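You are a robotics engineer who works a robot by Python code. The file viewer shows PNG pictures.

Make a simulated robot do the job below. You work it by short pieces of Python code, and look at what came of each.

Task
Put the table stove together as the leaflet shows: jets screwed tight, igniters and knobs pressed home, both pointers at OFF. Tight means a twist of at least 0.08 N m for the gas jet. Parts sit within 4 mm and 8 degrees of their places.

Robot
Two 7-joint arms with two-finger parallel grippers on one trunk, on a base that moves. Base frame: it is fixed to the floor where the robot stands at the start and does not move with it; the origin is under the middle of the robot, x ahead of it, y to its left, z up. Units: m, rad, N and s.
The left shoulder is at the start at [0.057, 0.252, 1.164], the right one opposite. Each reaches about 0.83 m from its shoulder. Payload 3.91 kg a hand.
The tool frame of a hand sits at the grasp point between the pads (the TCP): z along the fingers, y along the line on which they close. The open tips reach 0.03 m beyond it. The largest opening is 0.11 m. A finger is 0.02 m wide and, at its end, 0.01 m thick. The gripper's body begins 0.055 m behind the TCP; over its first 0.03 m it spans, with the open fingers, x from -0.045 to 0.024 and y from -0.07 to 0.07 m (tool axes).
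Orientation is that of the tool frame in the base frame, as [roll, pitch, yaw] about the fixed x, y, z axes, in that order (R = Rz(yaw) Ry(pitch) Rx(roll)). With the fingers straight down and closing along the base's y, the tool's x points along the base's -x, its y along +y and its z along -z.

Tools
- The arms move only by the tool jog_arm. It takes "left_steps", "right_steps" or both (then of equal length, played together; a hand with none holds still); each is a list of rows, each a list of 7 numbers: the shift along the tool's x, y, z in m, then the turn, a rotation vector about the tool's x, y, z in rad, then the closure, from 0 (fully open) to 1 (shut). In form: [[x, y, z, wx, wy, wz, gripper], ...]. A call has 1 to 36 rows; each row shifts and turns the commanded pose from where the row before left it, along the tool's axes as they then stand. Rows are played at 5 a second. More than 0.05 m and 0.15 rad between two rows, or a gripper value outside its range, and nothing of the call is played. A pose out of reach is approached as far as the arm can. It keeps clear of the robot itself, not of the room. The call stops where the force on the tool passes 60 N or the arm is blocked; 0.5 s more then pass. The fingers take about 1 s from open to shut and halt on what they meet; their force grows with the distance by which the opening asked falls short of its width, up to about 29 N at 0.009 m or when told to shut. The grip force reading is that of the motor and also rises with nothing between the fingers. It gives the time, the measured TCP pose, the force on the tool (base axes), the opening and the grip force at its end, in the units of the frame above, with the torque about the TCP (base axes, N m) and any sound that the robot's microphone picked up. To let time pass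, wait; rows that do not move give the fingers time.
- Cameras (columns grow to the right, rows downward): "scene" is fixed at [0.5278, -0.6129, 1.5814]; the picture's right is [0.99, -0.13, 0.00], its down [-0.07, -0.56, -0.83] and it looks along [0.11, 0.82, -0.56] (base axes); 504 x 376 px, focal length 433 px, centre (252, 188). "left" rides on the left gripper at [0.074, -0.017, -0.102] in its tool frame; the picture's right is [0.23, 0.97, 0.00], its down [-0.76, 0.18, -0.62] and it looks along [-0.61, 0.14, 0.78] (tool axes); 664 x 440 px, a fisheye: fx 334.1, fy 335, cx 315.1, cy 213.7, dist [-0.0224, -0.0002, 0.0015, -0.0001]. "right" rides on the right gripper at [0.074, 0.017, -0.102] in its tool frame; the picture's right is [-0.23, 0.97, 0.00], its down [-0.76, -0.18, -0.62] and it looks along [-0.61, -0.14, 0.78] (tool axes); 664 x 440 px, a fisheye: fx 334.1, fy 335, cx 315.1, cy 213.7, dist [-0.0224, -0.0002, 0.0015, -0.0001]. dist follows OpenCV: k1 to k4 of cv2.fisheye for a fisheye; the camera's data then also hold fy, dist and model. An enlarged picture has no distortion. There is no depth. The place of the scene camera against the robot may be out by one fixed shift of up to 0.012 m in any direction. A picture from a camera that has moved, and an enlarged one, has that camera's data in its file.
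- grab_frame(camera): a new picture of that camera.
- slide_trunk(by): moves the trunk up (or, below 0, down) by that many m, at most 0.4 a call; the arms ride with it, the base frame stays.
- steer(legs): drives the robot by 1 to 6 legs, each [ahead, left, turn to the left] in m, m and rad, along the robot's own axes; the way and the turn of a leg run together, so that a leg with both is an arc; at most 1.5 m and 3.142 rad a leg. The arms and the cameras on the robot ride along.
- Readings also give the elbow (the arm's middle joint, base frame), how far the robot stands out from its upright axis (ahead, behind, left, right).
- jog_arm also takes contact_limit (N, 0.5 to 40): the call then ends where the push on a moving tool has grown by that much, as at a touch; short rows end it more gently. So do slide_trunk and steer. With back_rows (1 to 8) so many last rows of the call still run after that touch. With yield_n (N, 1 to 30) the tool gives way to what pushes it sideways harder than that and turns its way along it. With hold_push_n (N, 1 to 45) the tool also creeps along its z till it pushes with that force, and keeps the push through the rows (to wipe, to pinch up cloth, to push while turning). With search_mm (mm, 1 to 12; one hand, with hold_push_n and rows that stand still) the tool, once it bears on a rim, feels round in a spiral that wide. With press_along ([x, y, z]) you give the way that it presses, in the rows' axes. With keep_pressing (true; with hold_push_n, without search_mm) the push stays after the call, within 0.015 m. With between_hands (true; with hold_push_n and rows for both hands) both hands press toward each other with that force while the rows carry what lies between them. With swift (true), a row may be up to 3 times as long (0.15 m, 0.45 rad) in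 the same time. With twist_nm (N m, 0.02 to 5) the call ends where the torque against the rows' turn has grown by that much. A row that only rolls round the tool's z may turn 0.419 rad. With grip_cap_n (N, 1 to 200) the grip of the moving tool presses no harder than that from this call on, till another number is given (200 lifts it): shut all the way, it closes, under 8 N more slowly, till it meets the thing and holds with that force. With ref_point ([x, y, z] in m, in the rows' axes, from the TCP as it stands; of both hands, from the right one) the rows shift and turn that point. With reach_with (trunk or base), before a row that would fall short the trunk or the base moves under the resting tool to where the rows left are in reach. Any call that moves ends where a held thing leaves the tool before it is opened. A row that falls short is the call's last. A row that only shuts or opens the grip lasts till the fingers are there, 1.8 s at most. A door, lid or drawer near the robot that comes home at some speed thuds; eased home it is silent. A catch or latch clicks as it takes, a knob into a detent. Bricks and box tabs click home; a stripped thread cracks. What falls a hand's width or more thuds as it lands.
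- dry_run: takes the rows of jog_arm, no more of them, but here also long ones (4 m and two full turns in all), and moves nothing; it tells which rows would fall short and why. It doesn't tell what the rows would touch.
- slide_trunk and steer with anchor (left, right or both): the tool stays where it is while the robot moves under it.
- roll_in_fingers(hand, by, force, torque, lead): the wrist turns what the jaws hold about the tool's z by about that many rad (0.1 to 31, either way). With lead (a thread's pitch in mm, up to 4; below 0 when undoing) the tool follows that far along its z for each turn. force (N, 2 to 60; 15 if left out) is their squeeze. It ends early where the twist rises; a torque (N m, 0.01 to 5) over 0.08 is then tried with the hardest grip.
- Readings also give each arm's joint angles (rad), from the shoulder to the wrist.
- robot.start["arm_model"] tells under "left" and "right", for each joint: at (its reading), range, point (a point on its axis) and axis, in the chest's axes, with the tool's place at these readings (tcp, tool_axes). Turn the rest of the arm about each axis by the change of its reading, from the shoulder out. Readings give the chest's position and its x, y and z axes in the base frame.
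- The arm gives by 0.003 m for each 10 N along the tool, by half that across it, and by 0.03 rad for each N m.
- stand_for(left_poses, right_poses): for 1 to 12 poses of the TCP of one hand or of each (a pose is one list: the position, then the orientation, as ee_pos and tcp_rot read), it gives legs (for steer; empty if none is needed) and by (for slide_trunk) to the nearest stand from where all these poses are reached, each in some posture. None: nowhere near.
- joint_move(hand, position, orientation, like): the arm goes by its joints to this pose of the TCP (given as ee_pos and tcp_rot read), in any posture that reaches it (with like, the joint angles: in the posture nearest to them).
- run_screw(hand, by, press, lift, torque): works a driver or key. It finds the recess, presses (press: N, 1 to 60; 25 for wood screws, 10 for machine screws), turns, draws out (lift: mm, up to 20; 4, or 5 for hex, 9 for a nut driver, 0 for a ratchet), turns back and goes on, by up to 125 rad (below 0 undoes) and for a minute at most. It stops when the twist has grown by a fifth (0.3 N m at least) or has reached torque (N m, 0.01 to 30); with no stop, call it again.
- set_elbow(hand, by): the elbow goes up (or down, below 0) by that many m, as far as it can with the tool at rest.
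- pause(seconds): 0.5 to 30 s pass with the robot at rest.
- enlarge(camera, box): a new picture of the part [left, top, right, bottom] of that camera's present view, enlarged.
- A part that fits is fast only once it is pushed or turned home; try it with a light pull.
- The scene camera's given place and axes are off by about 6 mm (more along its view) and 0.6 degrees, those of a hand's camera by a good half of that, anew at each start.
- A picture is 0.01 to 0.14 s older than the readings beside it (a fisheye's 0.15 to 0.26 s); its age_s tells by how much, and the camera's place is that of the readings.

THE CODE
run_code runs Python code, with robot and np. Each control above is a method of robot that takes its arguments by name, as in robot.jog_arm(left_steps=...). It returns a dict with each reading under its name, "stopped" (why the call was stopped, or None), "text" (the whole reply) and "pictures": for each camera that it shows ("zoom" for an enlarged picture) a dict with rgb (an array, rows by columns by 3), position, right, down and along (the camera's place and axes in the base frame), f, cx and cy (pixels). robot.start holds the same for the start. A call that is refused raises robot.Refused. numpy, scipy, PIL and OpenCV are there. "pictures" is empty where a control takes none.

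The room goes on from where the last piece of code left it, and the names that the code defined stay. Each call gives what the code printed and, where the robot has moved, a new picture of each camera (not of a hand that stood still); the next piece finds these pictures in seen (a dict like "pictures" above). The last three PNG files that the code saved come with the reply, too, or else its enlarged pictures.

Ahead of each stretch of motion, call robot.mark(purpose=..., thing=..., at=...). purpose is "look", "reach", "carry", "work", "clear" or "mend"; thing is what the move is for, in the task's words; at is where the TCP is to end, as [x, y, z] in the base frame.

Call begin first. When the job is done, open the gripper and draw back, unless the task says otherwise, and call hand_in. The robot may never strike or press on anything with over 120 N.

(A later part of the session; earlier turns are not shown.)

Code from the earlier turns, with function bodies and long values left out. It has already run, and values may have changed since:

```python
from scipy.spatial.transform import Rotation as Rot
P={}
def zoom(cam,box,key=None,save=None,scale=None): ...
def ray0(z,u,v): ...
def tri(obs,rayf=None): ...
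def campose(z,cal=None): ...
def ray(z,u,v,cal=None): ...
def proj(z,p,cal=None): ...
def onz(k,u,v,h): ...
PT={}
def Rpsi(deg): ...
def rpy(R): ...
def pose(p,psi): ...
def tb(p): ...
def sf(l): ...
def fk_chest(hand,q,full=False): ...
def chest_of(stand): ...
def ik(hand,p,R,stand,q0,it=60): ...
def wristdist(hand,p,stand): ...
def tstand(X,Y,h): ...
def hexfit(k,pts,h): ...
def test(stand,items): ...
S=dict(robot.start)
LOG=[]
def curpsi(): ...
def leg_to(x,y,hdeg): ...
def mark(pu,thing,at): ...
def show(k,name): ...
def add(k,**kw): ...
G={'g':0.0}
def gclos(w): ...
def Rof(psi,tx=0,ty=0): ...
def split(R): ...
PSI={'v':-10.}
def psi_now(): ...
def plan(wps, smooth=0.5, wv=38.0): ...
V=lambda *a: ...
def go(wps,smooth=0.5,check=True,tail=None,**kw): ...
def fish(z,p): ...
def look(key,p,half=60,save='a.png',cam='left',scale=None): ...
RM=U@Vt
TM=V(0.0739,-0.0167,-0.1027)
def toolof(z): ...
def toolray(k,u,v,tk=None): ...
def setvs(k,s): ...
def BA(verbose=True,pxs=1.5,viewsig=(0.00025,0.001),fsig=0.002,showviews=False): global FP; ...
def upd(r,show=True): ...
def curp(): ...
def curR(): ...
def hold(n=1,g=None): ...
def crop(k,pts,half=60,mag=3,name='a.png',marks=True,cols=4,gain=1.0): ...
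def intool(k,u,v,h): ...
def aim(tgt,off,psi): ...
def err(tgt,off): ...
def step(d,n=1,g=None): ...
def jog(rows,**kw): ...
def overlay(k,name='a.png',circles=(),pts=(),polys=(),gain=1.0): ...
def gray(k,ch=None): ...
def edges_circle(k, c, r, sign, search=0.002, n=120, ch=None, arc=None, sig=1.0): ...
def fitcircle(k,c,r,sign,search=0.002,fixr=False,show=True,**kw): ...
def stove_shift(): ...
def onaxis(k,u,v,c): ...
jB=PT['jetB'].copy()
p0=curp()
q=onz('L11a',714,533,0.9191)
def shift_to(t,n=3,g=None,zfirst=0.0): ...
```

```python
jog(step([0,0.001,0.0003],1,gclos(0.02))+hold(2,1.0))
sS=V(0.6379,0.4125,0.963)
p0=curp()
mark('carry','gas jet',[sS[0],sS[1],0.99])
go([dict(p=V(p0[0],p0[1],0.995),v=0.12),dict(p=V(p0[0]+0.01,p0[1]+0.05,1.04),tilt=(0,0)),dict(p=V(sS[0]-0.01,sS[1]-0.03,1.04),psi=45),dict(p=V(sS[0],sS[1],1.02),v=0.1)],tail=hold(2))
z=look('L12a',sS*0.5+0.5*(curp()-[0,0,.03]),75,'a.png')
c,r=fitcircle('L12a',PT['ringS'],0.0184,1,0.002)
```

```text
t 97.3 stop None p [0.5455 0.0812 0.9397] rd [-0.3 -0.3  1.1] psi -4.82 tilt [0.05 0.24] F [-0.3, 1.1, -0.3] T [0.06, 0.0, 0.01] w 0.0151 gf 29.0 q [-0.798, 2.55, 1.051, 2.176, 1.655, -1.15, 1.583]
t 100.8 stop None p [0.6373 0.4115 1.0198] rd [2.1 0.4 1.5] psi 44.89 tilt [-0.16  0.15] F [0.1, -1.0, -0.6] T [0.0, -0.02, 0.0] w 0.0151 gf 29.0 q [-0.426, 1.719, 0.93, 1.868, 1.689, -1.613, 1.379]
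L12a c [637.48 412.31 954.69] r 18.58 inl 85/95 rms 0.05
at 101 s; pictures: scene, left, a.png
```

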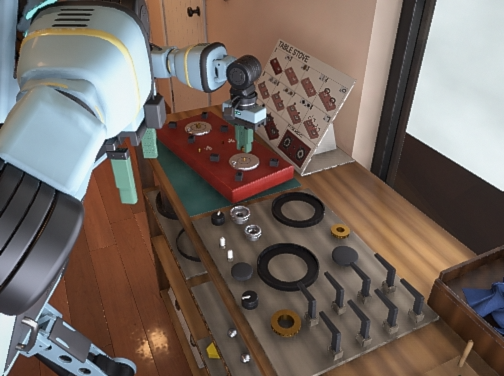

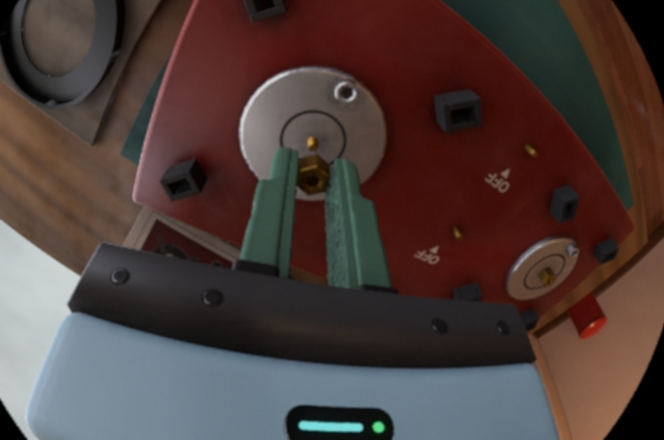

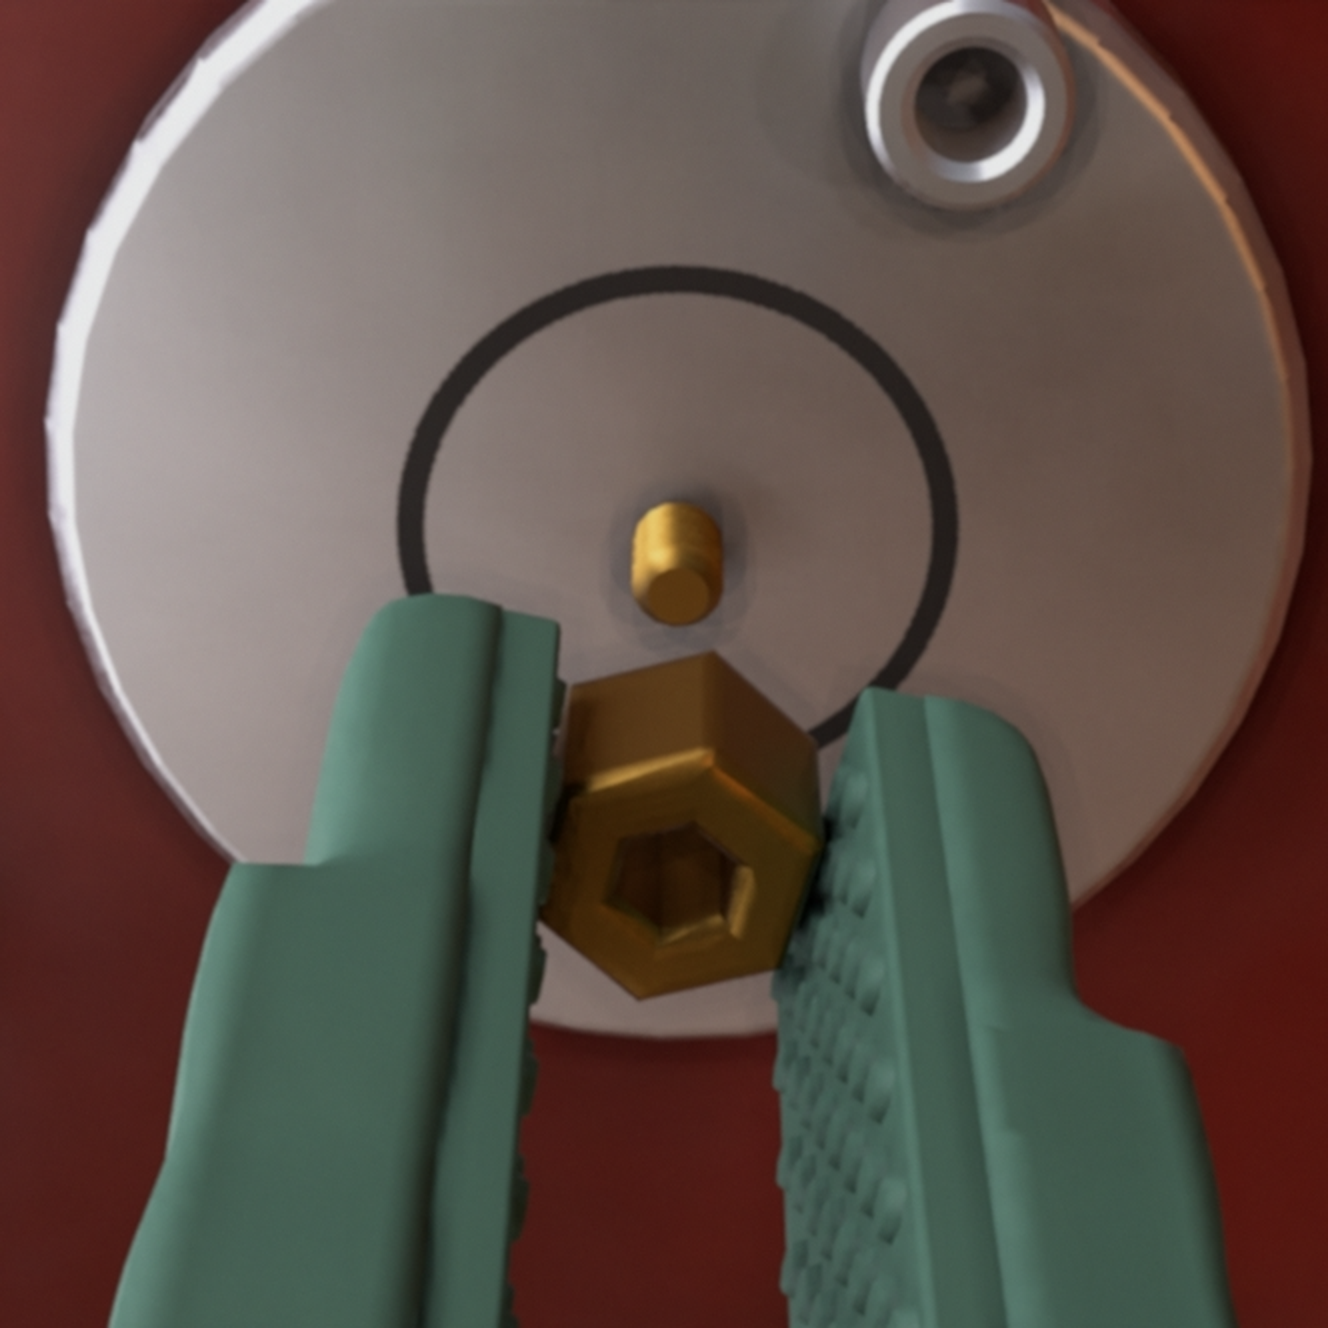

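```python
add('L12a',ringS=tuple(proj(P['L12a'],c)),studS=(679,597),sockS=(971,110))
print(onz('L12a',679,597,0.963),onz('L12a',971,110,0.9627),intool('L12a',679,882,0.0205),intool('L12a',712,652,0.0325))
sS=V(0.6375,0.4123,0.963);off=V(0.0006,0.0001,0.0325)
look('L12b',PT['ringS'],215,None);look('L12c',PT['offF'],100,None)
t=sS-curR()@off
jog(shift_to(t+[0,0,0.003])+hold(1))
e=err(sS,off)/1000
```

```text
[0.6372 0.4122 0.963 ] [0.607  0.3953 0.9627] [0.0012 0.0003 0.0205] [0.0086 0.0004 0.0325]
t 101.8 stop None p [0.6396 0.4135 1.0001] rd [-1.8 -0.1  1. ] psi 44.88 tilt [-0.19  0.02] F [0.9, 0.2, 0.0] T [-0.01, -0.01, -0.01] w 0.0151 gf 29.0 q [-0.452, 1.71, 0.901, 1.874, 1.665, -1.56, 1.375]
part-target mm [1.63 0.77 4.57]
at 102 s; pictures: scene, left, 155_zoom.png, 157_zoom.png
```

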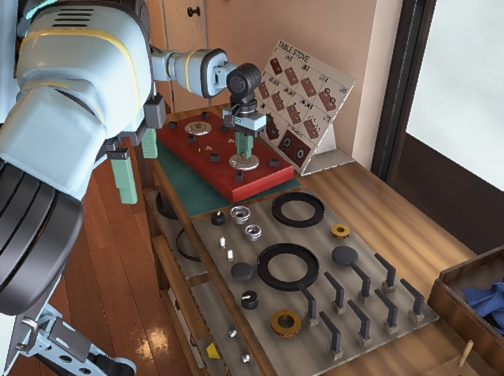

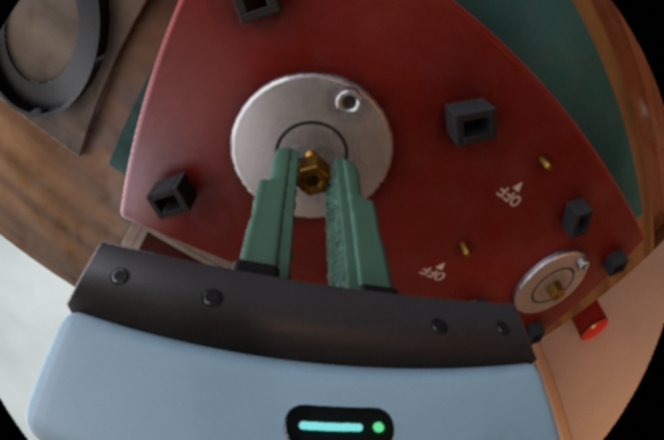

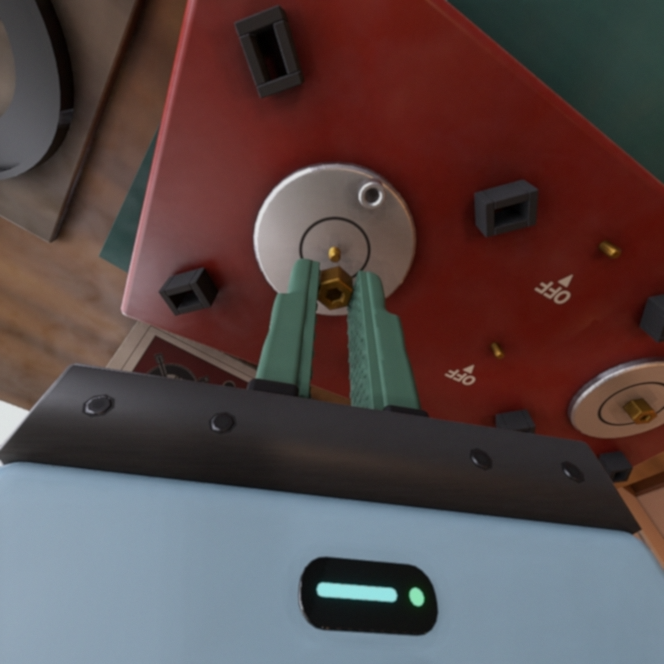

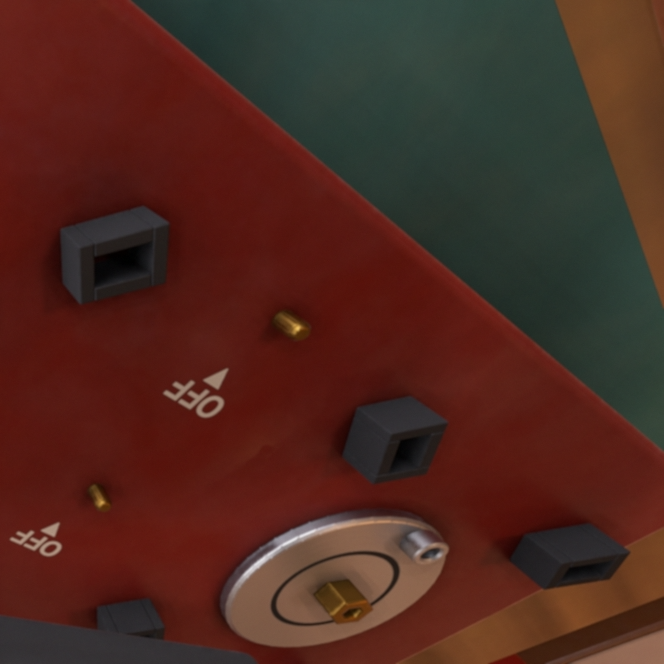

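```python
def center(tgt,off,dz,gain=0.8,tol=0.0006):
    e=err(tgt,off)/1000
    jog(step([-gain*e[0],-gain*e[1],dz-e[2]],2)+hold(1))
    return err(tgt,off)/1000
e=center(sS,off,0.001)
if np.hypot(e[0],e[1])<0.0012:
    jog(step([-0.6*e[0],-0.6*e[1],-0.0008],1)+step([0,0,-0.006],6),contact_limit=4)
    e=err(sS,off)/1000
```

```text
part-target mm [1.63 0.77 4.57]
t 102.8 stop None p [0.6383 0.4151 0.9949] rd [-0.9 -1.5  1.2] psi 44.83 tilt [-0.16  0.14] F [-0.2, -0.1, -0.3] T [0.02, -0.02, 0.0] w 0.0151 gf 28.8 q [-0.457, 1.709, 0.894, 1.878, 1.66, -1.552, 1.377]
part-target mm [ 0.2   2.31 -0.58]
at 103 s; pictures: scene, left
```

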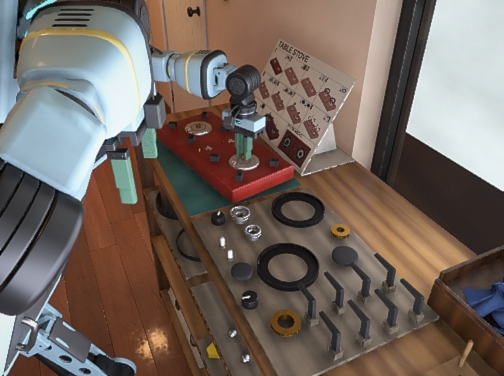

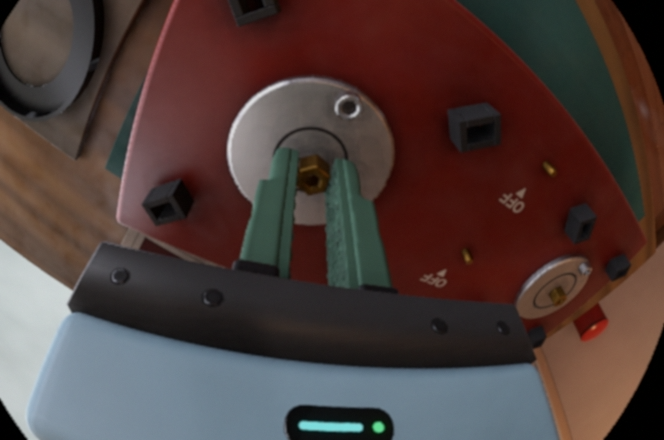

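```python
for L in LOG:
    p,R=fk_chest('left',L['left_joint angles']);C=np.array(L['chest axes']).T;p=C@p+L['chest position'];R=C@R
    print(L['time_s'],'fk',p,'rd',L['left_ee_pos'],'cam',np.round(V(*L['left_ee_pos']),4),L['chest position'],L['chest axes'][2],L['robot x, y, heading'],L['right_ee_pos'])
```

```text
1.7 fk [0.6538 0.2485 1.173 ] rd [0.6547, 0.2487, 1.1728] cam [0.6547 0.2487 1.1728] [0.1804, 0.0056, 1.1726] [0.4022, -0.0732, 0.9126] [0.1441, 0.0157, -0.182] [0.4309, -0.0658, 1.2611]
4.2 fk [0.5447 0.1686 1.0006] rd [0.5436, 0.1673, 0.9983] cam [0.5436 0.1673 0.9983] [0.1806, 0.0085, 1.174] [0.3999, -0.0729, 0.9136] [0.1444, 0.0157, -0.182] [0.4297, -0.0651, 1.2602]
4.7 fk [0.5446 0.169  1.0006] rd [0.5436, 0.1672, 0.9984] cam [0.5436 0.1672 0.9984] [0.1805, 0.0085, 1.174] [0.3999, -0.0729, 0.9136] [0.1444, 0.0157, -0.182] [0.4297, -0.0651, 1.2604]
6.6 fk [0.5409 0.1703 0.9414] rd [0.5401, 0.17, 0.9397] cam [0.5401 0.17   0.9397] [0.1805, 0.0085, 1.174] [0.3999, -0.0729, 0.9136] [0.1444, 0.0157, -0.182] [0.4297, -0.0651, 1.2603]
8.0 fk [0.5405 0.167  0.942 ] rd [0.5408, 0.1669, 0.9405] cam [0.5408 0.1669 0.9405] [0.1805, 0.0085, 1.174] [0.3999, -0.0729, 0.9137] [0.1444, 0.0157, -0.182] [0.4296, -0.0651, 1.2603]
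12.1 fk [0.5133 0.6299 1.0246] rd [0.5137, 0.6289, 1.026] cam [0.5137 0.6289 1.026 ] [0.1803, 0.0076, 1.1701] [0.4032, -0.0735, 0.9121] [0.1444, 0.0157, -0.182] [0.4297, -0.0651, 1.2603]
13.4 fk [0.5169 0.6323 0.999 ] rd [0.5168, 0.6325, 1.0001] cam [0.5168 0.6325 1.0001] [0.1801, 0.0076, 1.1706] [0.4023, -0.0734, 0.9126] [0.1444, 0.0157, -0.182] [0.4296, -0.0651, 1.2602]
14.3 fk [0.5178 0.6323 0.9959] rd [0.5172, 0.6308, 0.9977] cam [0.5172 0.6308 0.9977] [0.1802, 0.0076, 1.1706] [0.4023, -0.0734, 0.9126] [0.1444, 0.0157, -0.182] [0.4297, -0.0651, 1.2603]
15.8 fk [0.5171 0.6317 0.9936] rd [0.5176, 0.6308, 0.9948] cam [0.5176 0.6308 0.9948] [0.1801, 0.0075, 1.1706] [0.4023, -0.0735, 0.9126] [0.1444, 0.0157, -0.182] [0.4296, -0.0652, 1.2603]
19.1 fk [0.517  0.6317 0.991 ] rd [0.5174, 0.6303, 0.9916] cam [0.5174 0.6303 0.9916] [0.18, 0.0075, 1.1706] [0.4022, -0.0734, 0.9126] [0.1444, 0.0157, -0.182] [0.4295, -0.0652, 1.2604]
61.1 fk [0.5165 0.6323 0.9892] rd [0.5169, 0.6332, 0.9902] cam [0.5169 0.6332 0.9902] [0.1803, 0.0075, 1.17] [0.4034, -0.0736, 0.9121] [0.1444, 0.0157, -0.182] [0.4296, -0.0651, 1.2603]
90.1 fk [0.5179 0.6316 0.9881] rd [0.5174, 0.6302, 0.9885] cam [0.5174 0.6302 0.9885] [0.1803, 0.0076, 1.17] [0.4034, -0.0736, 0.9121] [0.1444, 0.0157, -0.182] [0.4297, -0.0651, 1.2603]
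95.2 fk [0.5446 0.0854 0.9593] rd [0.5445, 0.0843, 0.9604] cam [0.5445 0.0843 0.9604] [0.1794, 0.0078, 1.1735] [0.3991, -0.0729, 0.914] [0.1444, 0.0157, -0.182] [0.4298, -0.0653, 1.2601]
96.4 fk [0.5449 0.0798 0.9388] rd [0.5453, 0.0799, 0.9398] cam [0.5453 0.0799 0.9398] [0.178, 0.0069, 1.1727] [0.3976, -0.0726, 0.9147] [0.1444, 0.0157, -0.182] [0.4298, -0.0653, 1.26]
97.3 fk [0.5441 0.0802 0.9388] rd [0.5452, 0.0809, 0.9408] cam [0.5452 0.0809 0.9408] [0.1779, 0.007, 1.1727] [0.3976, -0.0725, 0.9147] [0.1444, 0.0157, -0.182] [0.4297, -0.0651, 1.2603]
100.8 fk [0.638  0.4118 1.0216] rd [0.6394, 0.4119, 1.0213] cam [0.6394 0.4119 1.0213] [0.1806, 0.0067, 1.1695] [0.4068, -0.0743, 0.9105] [0.1444, 0.0157, -0.182] [0.4297, -0.0652, 1.2603]
101.8 fk [0.6381 0.4133 1.0011] rd [0.6378, 0.4134, 1.0011] cam [0.6378 0.4134 1.0011] [0.1805, 0.0067, 1.1695] [0.4068, -0.0742, 0.9105] [0.1444, 0.0157, -0.182] [0.4296, -0.0652, 1.2603]
102.8 fk [0.6372 0.4132 0.9968] rd [0.6374, 0.4136, 0.9961] cam [0.6374 0.4136 0.9961] [0.1805, 0.0068, 1.1695] [0.4067, -0.0742, 0.9105] [0.1444, 0.0157, -0.182] [0.4296, -0.0651, 1.2604]
at 103 s; pictures: none, as the robot has not moved
```

```python
z=look('L13a',sS*0.6+0.4*PT['sockS'],75,None)
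c,r=fitcircle('L13a',V(0.6375,0.4123,0.9547),0.0185,1,0.003)
overlay('L13a',circles=[(V(0.607,0.3953,0.9627),0.006),(V(0.6375,0.4123,0.9547),0.0186),(V(0.6375,0.4123,0.9547),0.003)])
```

```text
L13a c [638.92 414.45 954.7 ] r 18.54 inl 67/93 rms 0.06
at 103 s; pictures: a.png
```

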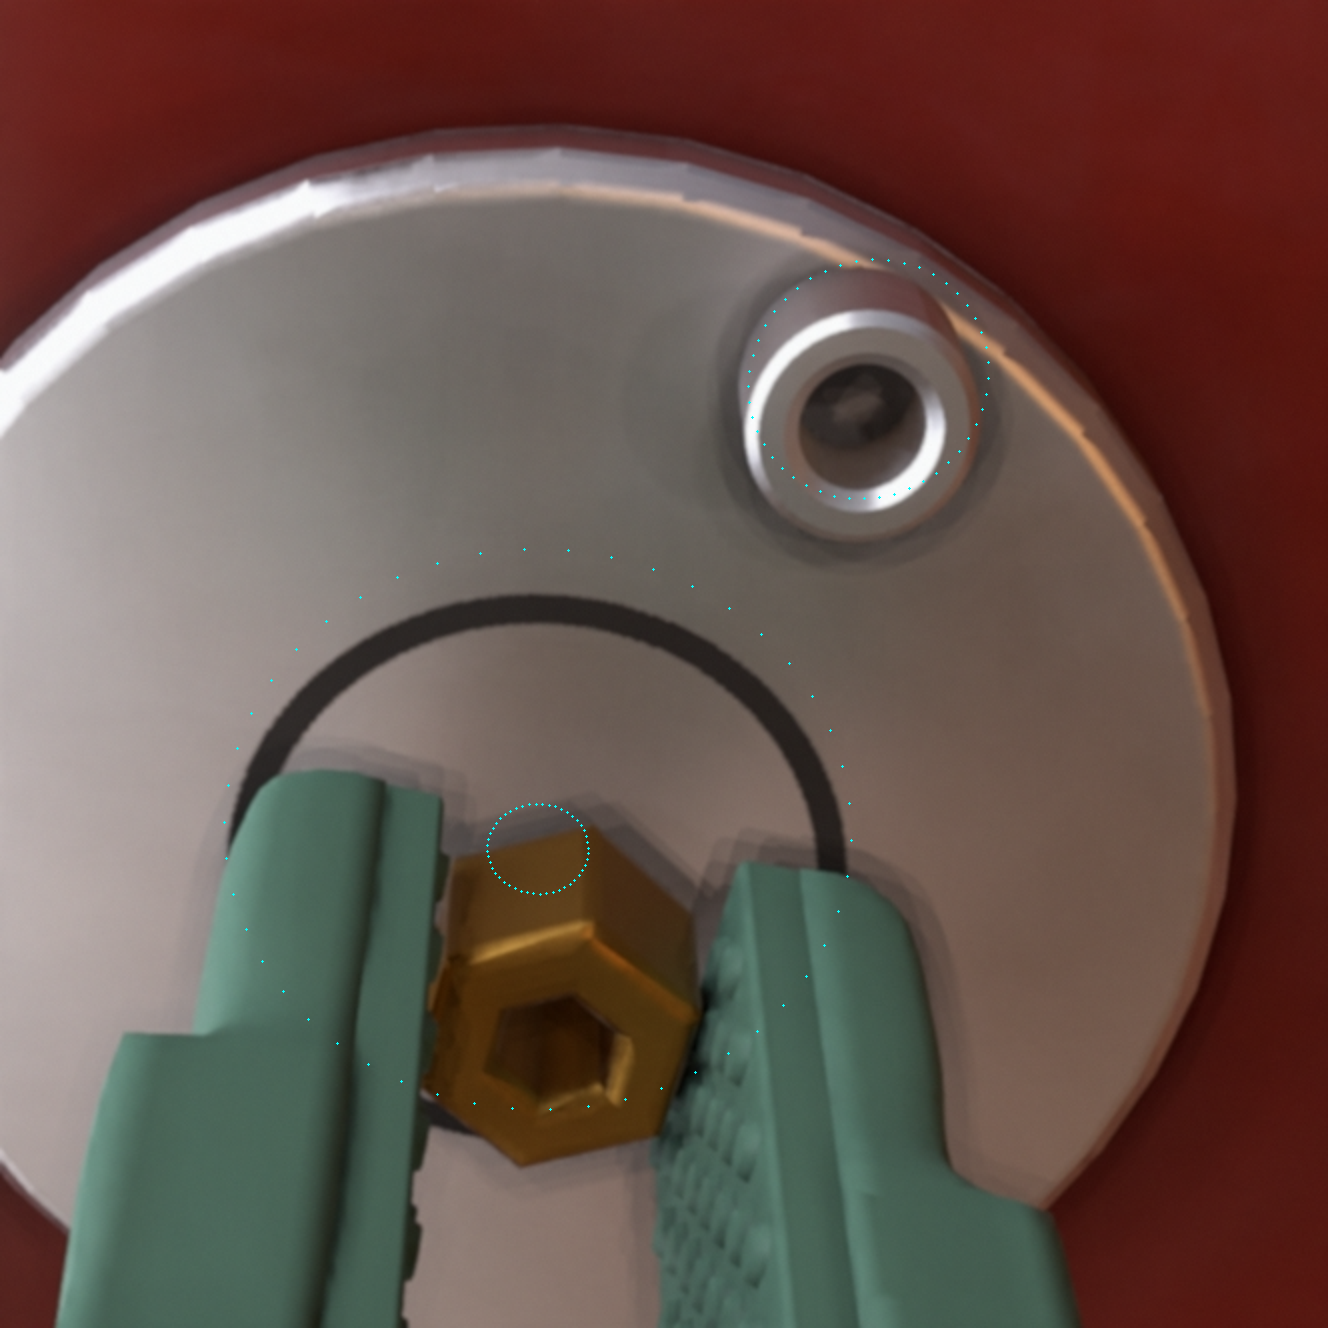

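```python
stove_shift();show('tmpS3','a.png')
print({k:v for k,v in P['L13a'].items() if k!='rgb'})
```

```text
stove shift px (0.47 mm each) [(-0.07, 0.07, 0.5), (0.03, 0.0, 1.0), (-0.01, 0.04, 0.95), (0.02, 0.05, 0.99), (20.0, -20.0, 0.3)]
{'position': array([0.5979, 0.3514, 1.0979]), 'right': array([-0.8479,  0.5301,  0.0007]), 'down': array([0.4163, 0.6652, 0.6199]), 'along': array([ 0.3281,  0.5259, -0.7848]), 'f': 1345.0, 'cx': 286.2, 'cy': 654.2, 'age_s': 0.248, 'cam': 'left', 'disp': 2, 'tp': array([0.6383, 0.4151, 0.9949]), 'tR': array([[-0.7092, -0.705 , -0.0025],
       [-0.705 ,  0.7092, -0.0028],
       [ 0.0038, -0.0002, -1.    ]]), 'w': 0.0151, 'base': [0.1444, 0.0157, -0.182]}
at 103 s; pictures: a.png
```

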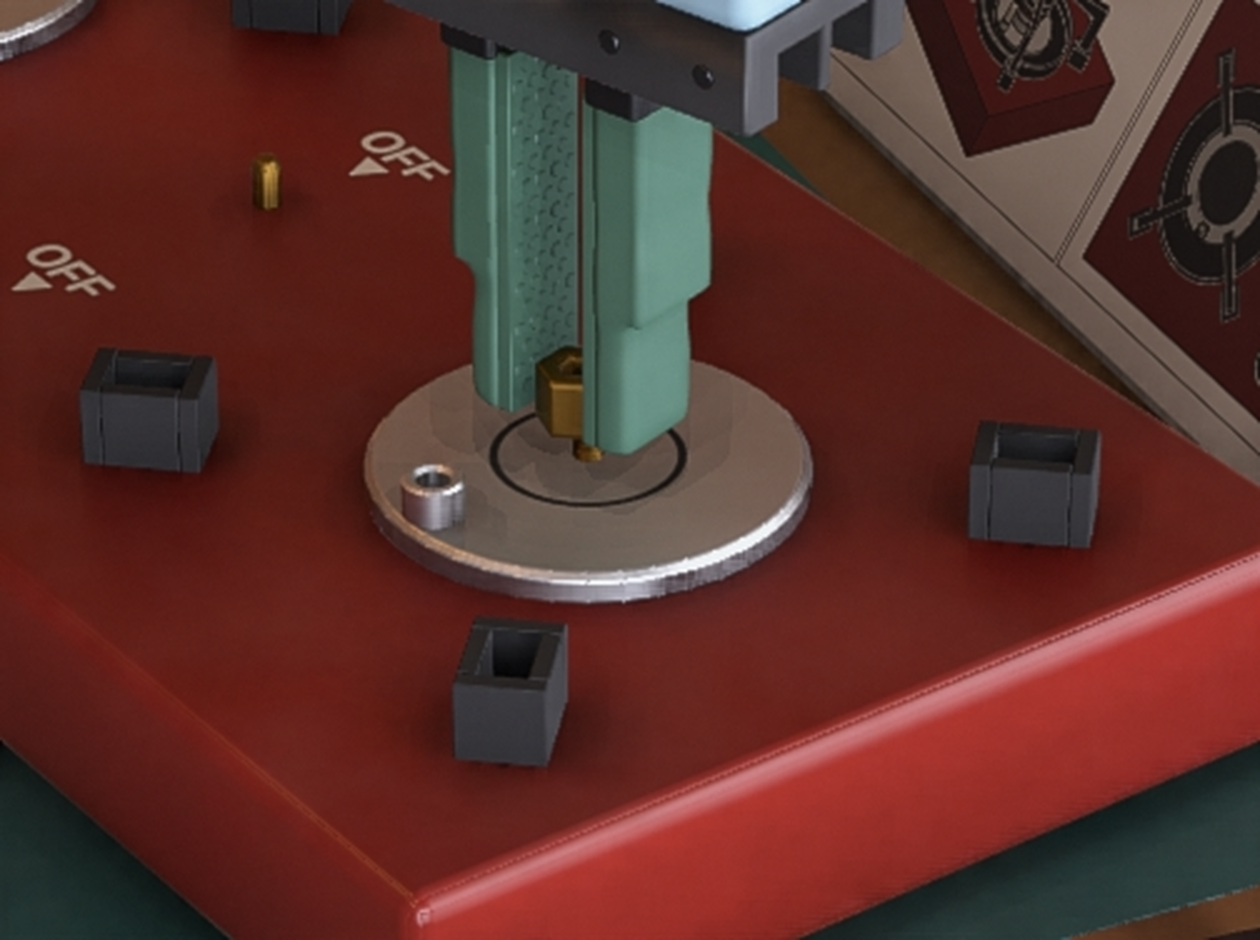

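```python
def three(L,z):
    p,R=fk_chest('left',L['left_joint angles']);C=np.array(L['chest axes']).T;U,_,Vt=np.linalg.svd(C@R)
    return [toolof(z),(V(*L['left_ee_pos']),Rot.from_euler('xyz',L['left_tcp_rot']).as_matrix()),(C@p+L['chest position'],U@Vt)]
LL=[{k:v for k,v in robot.start.items() if k!='pictures'}]+LOG
RAW={k:{n:np.array(z[n]) for n in ['position','right','down','along']} for k,z in P.items() if z['cam']=='left'}
seenv={};D=[]
for k,z in P.items():
    if z['cam']!='left': continue
    tp,tR=toolof(z);key=tuple(np.round(tp,4))
    if key in seenv: z['L']=seenv[key];continue
    i=int(np.argmin([np.linalg.norm(V(*L['left_ee_pos'])-tp)+0.05*np.linalg.norm(Rot.from_euler('xyz',L['left_tcp_rot']).as_matrix()-tR) for L in LL]))
    seenv[key]=z['L']=LL[i];T3=three(LL[i],z);p1,R1=T3[1]
    d=np.concatenate([np.r_[R1.T@(p-p1),Rot.from_matrix(R1.T@R).as_rotvec()]*1000 for p,R in (T3[0],T3[2])]);D.append(d)
    print(k,LL[i]['time_s'],np.round(d[:6],1),np.round(d[6:],1))
D=np.array(D);print(np.round(D.mean(0),2));print(np.round(D.std(0),2));print(np.round((D[:,:6]-D[:,6:]).std(0),2))
```

```text
L0a 0.0 [-0.9  1.1 -0.6 -0.3 -1.4  0.8] [ 0.6  0.5 -0.6  0.1  0.6  0.7]
L1a 1.7 [ 1.8  1.8  1.1  2.5 -1.3 -0.6] [ 0.8 -0.4 -0.2  0.3  1.3  0.5]
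L2a 4.2 [ 0.   0.4  0.1 -2.3 -0.1  3.9] [-1.5  0.9 -2.3 -0.8  1.3 -0.1]
L3a 4.2 [ 0.1  0.4 -0.1 -2.3 -0.1  4.4] [-1.5  0.9 -2.3 -0.8  1.3 -0.1]
L4a 6.6 [-0.3 -0.4 -0.4 -1.2 -0.1  2.5] [-0.9  0.  -1.7 -0.4  1.7  0.2]
L5a 8.0 [ 0.4 -0.5  0.9  1.5 -2.   1. ] [ 0.3  0.2 -1.5  1.5 -1.9  1.5]
L6a 12.1 [-1.1  0.1  1.6 -1.7  1.1 -0.1] [-0.4  1.   1.4 -1.4  0.4 -1. ]
L7a 15.8 [-2.1  0.7 -1.3  0.5  2.  -0.5] [-0.2  1.   1.2 -0.9  1.4 -0. ]
L8a 19.1 [ 0.5 -2.7  1.4 -0.7 -0.3 -1.2] [ 0.7 -1.3  0.6 -0.3  1.4 -0.2]
L9a 61.1 [-0.6 -0.2  0.8 -1.5 -0.2  0.6] [-1.  -0.2  1.   1.  -0.6 -1.8]
L10a 90.1 [-0.8  1.   0.5 -0.6 -2.9  0.5] [-0.8  1.2  0.4  1.3 -0.8  1. ]
L11a 95.2 [-0.8  1.2  1.3 -2.9  0.8  1.3] [-0.   1.1  1.1 -3.2  2.5  2.2]
L12a 100.8 [1.8 1.2 1.5 2.7 0.9 1. ] [ 1.1  1.  -0.3  1.4  1.1  1.2]
L13a 102.8 [-1.7  0.4  1.2  1.8  0.8  2.1] [ 0.4 -0.1 -0.7  0.6  1.1  1.7]
[-0.26  0.32  0.57 -0.31 -0.21  1.11 -0.17  0.42 -0.29 -0.12  0.78  0.4 ]
[1.09 1.05 0.87 1.78 1.27 1.57 0.83 0.71 1.25 1.24 1.11 1.04]
[1.13 0.82 1.28 1.32 1.05 1.79]
at 103 s; pictures: none, as the robot has not moved
```

```python
BIAS=V(-0.2,0.2,0.5)/1000
def fuse(L,z):
    T3=three(L,z);w=np.array([[.22,.42,.36],[.22,.42,.36],[.3,.5,.2]])
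    ps=np.array([T3[0][0]-T3[0][1]@BIAS,T3[1][0],T3[2][0]])
    p=(w*ps.T).sum(1);R=Rot.from_matrix(np.array([t[1] for t in T3])).mean(weights=[.22,.4,.38]).as_matrix()
    return p,R
def setpose(z,p,R):
    Rc=R@RM;z['position']=p+R@TM;z['right'],z['down'],z['along']=Rc.T;z['tp'],z['tR']=p.copy(),R.copy()
for k,z in P.items():
    if z['cam']=='left':
        z.update(RAW[k]);setpose(z,*fuse(z['L'],z))
VSIG={};setvs('L1a',(0.001,0.002));setvs('R1a',(0.001,0.002));setvs('R0a',(0.0008,0.0015));setvs('L8a',(0.002,0.03))
S['tp'],S['tR']=P['L13a']['tp'].copy(),P['L13a']['tR'].copy();S['var']=0.42**2
def upd(r,show=True,pred=None):
    p_old=S['tp'];S.update({k:v for k,v in r.items() if k!='pictures'});L={k:v for k,v in r.items() if k!='pictures'};LOG.append(L)
    z=r['pictures'].get('left') or robot.grab_frame(camera='left')['pictures']['left']
    z['cam']='left';p,R=fuse(L,z);inn=None
    if pred is not None and not r.get('stopped') and np.linalg.norm(S['left_ft_force'])<3:
        v=S['var']+(0.4+4*np.linalg.norm(pred-p_old))**2;K=v/(v+0.42**2);inn=np.round((p-pred)*1000,1);p=pred+K*(p-pred);S['var']=(1-K)*v
    else: S['var']=0.42**2
    S['tp'],S['tR']=p,R;L['tp'],L['tR']=p,R
    if show:
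        a,tx,ty=split(R)
        print('t',r.get('time_s'),'STOP' if r.get('stopped') else '','p',p,'inn',inn,'psi %.2f'%a,'tilt',np.round(np.degrees([tx,ty]),2),'F',S['left_ft_force'],'T',S['left_ft_torque'],'w',S['left_gripper_width'],'gf',S['left_grasp_force'],'q',np.round(S['left_joint angles'],2))
        known=('time_s','left_','right_','trunk travel','robot x','stands out','chest','left joints allow')
        ex=[l for l in r['text'].split('\n') if not l.startswith(known)]
        if ex: print('   ',' | '.join(ex))
    return r
def endof(rows):
    p=curp();R=curR()
    for x in rows: p=p+R@np.array(x[:3]);R=R@Rot.from_rotvec(x[3:6]).as_matrix()
    return p
def jog(rows,**kw):
    pred=None if ('hold_push_n' in kw or 'ref_point' in kw) else endof(rows)
    for i in range(0,len(rows),36):
        r=robot.jog_arm(left_steps=rows[i:i+36],**kw);G['g']=rows[i:i+36][-1][6]
        if r['stopped']: break
    return upd(r,pred=pred)
def go(wps,smooth=0.5,check=True,still=1,tail=None,**kw):
    rows,out=plan(wps,smooth)
    rows+=tail if tail else hold(still,rows[-1][6])
    if check:
        d=robot.dry_run(left_steps=rows[:36])
        if 'every row is in reach' not in d['text']:
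            print('DRY:',d['text'])
            if check!='force': raise RuntimeError('not in reach')
    r=jog(rows,**kw);PSI['v']=out[-1][3];return r
def look(key,p,half=60,save='a.png',cam='left',scale=None):
    if cam=='scene':
        z=dict(robot.start['pictures']['scene']);z['cam']=cam;z['disp']=1
        u,v=proj(z,p);hw,hh=half,half*0.75;W,H=504,376
    else:
        z=dict(robot.start['pictures']['left']);z['cam']=cam;setpose(z,curp(),curR())
        u,v=fish(z,p);hw=hh=half;W,H=664,440
    u=np.clip(u,hw,W-hw);v=np.clip(v,hh,H-hh)
    z=zoom(cam,[u-hw,v-hh,u+hw,v+hh],key,save,scale)
    if cam=='left': setpose(z,curp(),curR())
    z['w']=S['left_gripper_width']
    return z
c,r=fitcircle('L13a',V(0.6375,0.4123,0.9547),0.0185,1,0.003);add('L13a',ringS=tuple(proj(P['L13a'],c)),sockS=(861,432))
BA(['studS','studL','ringL','ringS','sockL','sockS','spinB','spinF','offB','offF','jetB','ignA','ignB','trayBL'],viewsig=(0.00045,0.0008),showviews=True)
c,r=fitcircle('L13a',PT['ringS'],0.0185,1,0.003)
print(intool('L12a',679,882,0.0205),intool('L12a',712,652,0.0325));print(curp(),curp()+curR()@off-c)
```

```text
L13a c [638.52 413.69 954.7 ] r 18.73 inl 67/91 rms 0.05
scene [-3.06  2.99  1.48 -6.35  0.   -7.4 ] sd [1.2 1.3 2.5 1.1 1.  1.1]
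left [ 0.8  -4.02 -2.46  1.73 -0.34 -2.7 ] sd [0.3 0.5 0.6 1.5 1.  0.9]
right [ 1.2   0.64 -2.68  2.91  1.1  -2.86] sd [1.2 1.5 1.5 2.7 2.2 1.9]
FP [ 9.97  0.9  -0.39  0.3   0.04] fscale [ 0.0003 -0.0009  0.0002] cost 176.8 543
finger res [[-0.29, -0.2], [-0.25, 0.08], [-0.14, -0.15], [-0.06, 0.73], [0.01, 0.05], [0.14, -0.2], [0.0, -0.08], [-0.04, 0.05], [0.22, -0.59], [0.12, 0.2], [-0.1, -0.51], [-0.29, -0.62]]
L0a [ 0.35  0.57 -0.08  0.52 -0.54  1.71]
L10a [-0.22  0.35  0.19  0.16  0.06 -0.13]
L11a [ 0.19  0.69 -0.21  0.22 -0.02  0.16]
L6a [ 0.01 -0.23 -0.82 -0.39  0.09 -0.18]
L4a [ 0.32 -0.84  0.4  -0.14 -0.16 -0.29]
L7a [ 0.53  0.94  0.88  0.44 -0.32 -0.08]
L2a [-0.18  0.29  0.42  0.23 -0.16 -0.87]
L3a [-0.08  0.06 -0.09  0.08  0.04 -0.08]
L9a [-0.04 -0.56  0.48 -0.13  0.1   0.07]
L8a [-4.04  1.86  0.53  2.35 -7.11 41.06]
L1a [-2.23  0.83  1.71  0.79  2.11  0.54]
L13a [-0.21 -0.5  -0.18 -0.22  0.1  -0.01]
L12a [-0.61 -0.16 -0.23 -0.11  0.29  0.12]
R0a [ 0.75  0.04 -0.23 -0.08 -0.32  0.22]
R1a [-1.26  0.33  0.66  0.29  1.03  0.06]
jetB [0.5454 0.0828 0.9195] [0.4 0.4 0.7] [('S2', [-0.2, 0.2]), ('L0a', [0.5, -0.5]), ('R0a', [0.1, -0.5]), ('L1c', [0.0, -0.3]), ('R1a', [0.2, -0.5]), ('L2b', [0.0, 0.2]), ('L2c', [0.5, -0.1]), ('S16', [-0.4, 0.2]), ('L4b', [-0.4, 0.1]), ('L11a', [-0.0, 0.2])]
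ignA [0.5552 0.1209 0.937 ] [0.4 0.4 0.7] [('S1', [0.1, -0.2]), ('L0a', [-0.5, 0.3]), ('R0a', [-0.4, 0.6]), ('R1a', [-0.2, 0.5]), ('L2a', [0.1, -0.2]), ('L2b', [0.1, -0.0]), ('L3a', [0.1, -0.1]), ('S16', [0.1, -0.3])]
ignB [0.5692 0.0782 0.9371] [0.4 0.4 0.6] [('S2', [0.2, -0.0]), ('L0a', [-0.7, 0.5]), ('R0a', [0.1, 1.1]), ('R1a', [0.5, 0.9]), ('L2b', [-0.1, -0.1]), ('S16', [0.2, -0.0]), ('L4b', [0.2, -0.2]), ('L11a', [0.1, -0.2])]
studS [0.6379 0.4127 0.9634] [0.3 0.4 0.7] [('S3', [0.1, 0.2]), ('L1a', [1.0, 0.6]), ('L12a', [0.0, -0.1])]
studL [0.5168 0.6316 0.9633] [0.3 0.4 0.7] [('S4', [-0.1, -0.1]), ('L1d', [0.2, 0.1]), ('L6a', [-0.0, -0.0])]
sockS [0.6076 0.3957 0.9632] [0.3 0.4 0.7] [('S3', [0.3, 0.1]), ('L0c', [-0.0, 0.0]), ('L1a', [0.5, -0.1]), ('L12a', [-0.0, -0.0]), ('L13a', [0.0, -0.0])]
sockL [0.4863 0.6143 0.9631] [0.3 0.3 0.7] [('S4', [0.2, 0.2]), ('L0c', [0.7, 0.2]), ('L1d', [-0.0, -0.3]), ('L2d', [-0.8, 0.4]), ('L6a', [0.0, 0.0]), ('L7a', [0.1, -0.0]), ('L10d', [-0.1, 0.1])]
spinF [0.5163 0.4883 0.9595] [0.3 0.4 0.7] [('S4', [-0.5, -0.1]), ('L0c', [0.8, 0.4]), ('L1a', [-0.6, 0.1]), ('L2d', [0.4, 0.4]), ('L10c', [0.1, -0.1])]
offF [0.5337 0.4983 0.9494] [0.3 0.4 0.7] [('S4', [-0.1, -0.3]), ('L0c', [0.1, -0.5]), ('L1a', [0.1, -0.1]), ('L2d', [-0.6, -0.1]), ('L8b', [0.6, -0.4]), ('L10c', [-0.1, -0.1])]
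offB [0.6034 0.5372 0.9494] [0.3 0.4 0.7] [('L1a', [0.0, -0.2]), ('S4', [0.3, -0.4]), ('L6b', [-0.0, -0.1]), ('L8b', [0.0, -0.5]), ('L9b', [-0.4, -0.9]), ('L10b', [-1.1, -0.2])]
spinB [0.5861 0.5275 0.9594] [0.3 0.3 0.7] [('L1a', [-0.0, -0.3]), ('S4', [0.1, 0.2]), ('L2d', [0.7, 0.8]), ('L6b', [-0.2, 0.0]), ('L8b', [0.0, -0.0]), ('L10b', [0.2, 0.1])]
trayBL [0.8045 0.3276 0.9081] [0.6 0.6 0.9] [('S8', [0.2, -0.1]), ('L1b', [-0.0, -0.9]), ('R1a', [0.1, 0.3])]
ringL [0.5168 0.6314 0.9554] [0.3 0.3 0.7] [('L6a', [-0.1, -0.2]), ('L7a', [-0.1, 0.2]), ('L8a', [0.1, 0.1]), ('S4', [0.1, -0.0]), ('L0c', [-0.2, -0.2]), ('L9a', [-0.0, -0.0]), ('L10a', [0.2, -0.0])]
ringS [0.6381 0.4129 0.9554] [0.3 0.4 0.7] [('S3', [0.4, -0.1]), ('L0c', [-0.4, -1.4]), ('L1a', [-0.2, -0.6]), ('L12a', [0.0, 0.1]), ('L13a', [-0.0, -0.0])]
L13a c [638.42 413.59 955.39] r 18.66 inl 67/91 rms 0.06
[0.001  0.0004 0.0205] [0.0084 0.0004 0.0325]
[0.6375 0.4137 0.996 ] [-0.0015 -0.0003  0.0081]
at 103 s; pictures: none, as the robot has not moved
```

```python
off=V(0.0006,0.0004,0.0325);tg=V(c[0],c[1],0.9634)
e=err(tg,off)/1000
jog(step([-e[0],-e[1],0.0003],1)+hold(1)+step([0,0,-0.007],7),contact_limit=4)
err(tg,off)
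z=look('L14a',tg,60,None);c,r=fitcircle('L14a',PT['ringS'],0.0185,1,0.003);err(c,off);
```

```text
part-target mm [-1.71 -0.08  0.14]
t 105.2 STOP p [0.6395 0.4135 0.9912] inn None psi 44.92 tilt [-0.09  0.17] F [0.1, 0.4, -0.8] T [-0.07, 0.0, 0.05] w 0.0151 gf 29.4 q [-0.46  1.71  0.88  1.87  1.66 -1.54  1.38]
    stopped in row 9 (left hand): the force on the tool changed by as much as was asked; the commanded pose now lies on the row's line, as far along as the tool got
part-target mm [ 0.27 -0.26 -4.74]
L14a c [638.9  413.31 955.39] r 18.58 inl 76/99 rms 0.06
part-target mm [-0.2   0.02  3.27]
at 105 s; pictures: scene, left, 170_zoom.png
```

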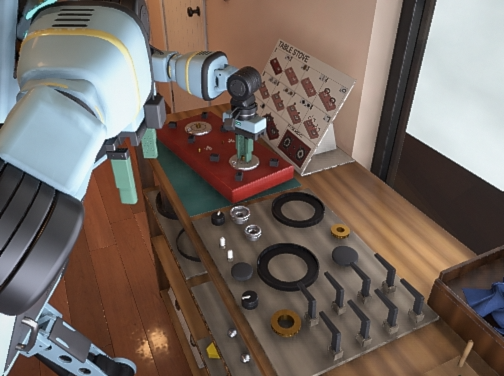

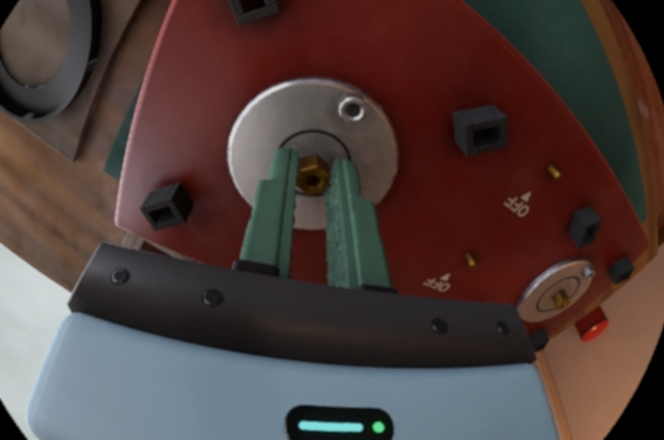

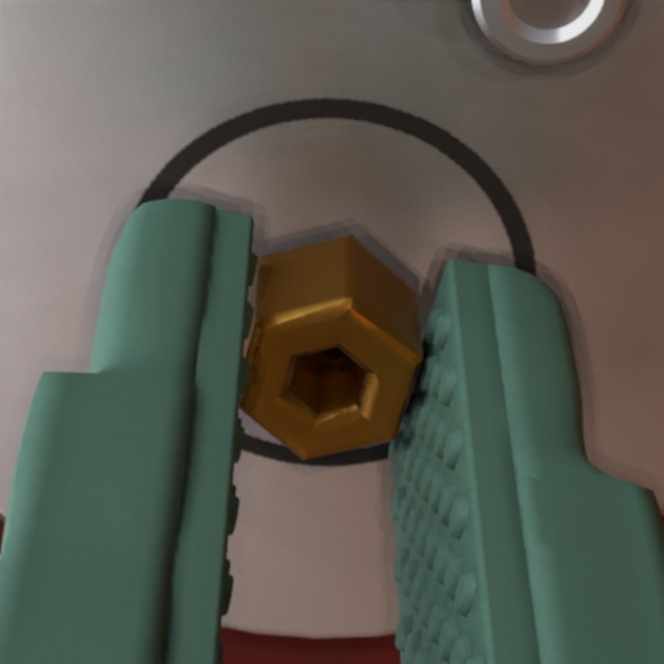

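```python
mark('work','gas jet',[0.638,0.413,0.988])
r=jog([[0,0,0,0,0,0,1]]*1+[[0,0,0,0,0,0.3,1]]*12,hold_push_n=5,twist_nm=0.12,ref_point=[0.0005,0,0])
if not r['stopped']:
    r=upd(robot.roll_in_fingers(hand='left',by=24.0,force=15,torque=0.13,lead=1.0))
    G['g']=gclos(S['left_gripper_width']);PSI['v']=split(curR())[0]
z=look('L15a',PT['ringS'],60,'a.png');c,r=fitcircle('L15a',PT['ringS'],0.0185,1,0.003)
z=look('L15b',PT['ringS'],215,None)
stove_shift();show('tmpS3','b.png')
```

```text
t 108.3  p [0.6373 0.4127 0.991 ] inn None psi -161.37 tilt [0.18 0.02] F [0.4, 1.0, 4.8] T [-0.04, 0.08, 0.04] w 0.0151 gf 29.0 q [-0.35  1.73  0.76  1.88  1.66 -1.51 -2.22]
t 166.6 STOP p [0.6382 0.4137 0.9892] inn None psi -108.00 tilt [-0.28  0.23] F [0.1, 0.5, 0.8] T [-0.03, 0.0, -0.01] w 0.0257 gf 0.1 q [-0.01  1.86  0.3   1.88  1.78 -1.35 -1.32]
    fingers rolled: 15.202 | strokes: 7 | stopped: the twist at the wrist rose to the torque asked for
L15a c [638.26 412.73 955.39] r 18.71 inl 78/101 rms 0.06
stove shift px (0.47 mm each) [(0.4, -0.09, 0.28), (-0.02, 0.0, 1.0), (-0.05, 0.03, 0.95), (0.03, 0.04, 0.98), (20.0, 17.79, 0.42)]
at 167 s; pictures: scene, left, a.png, b.png
```

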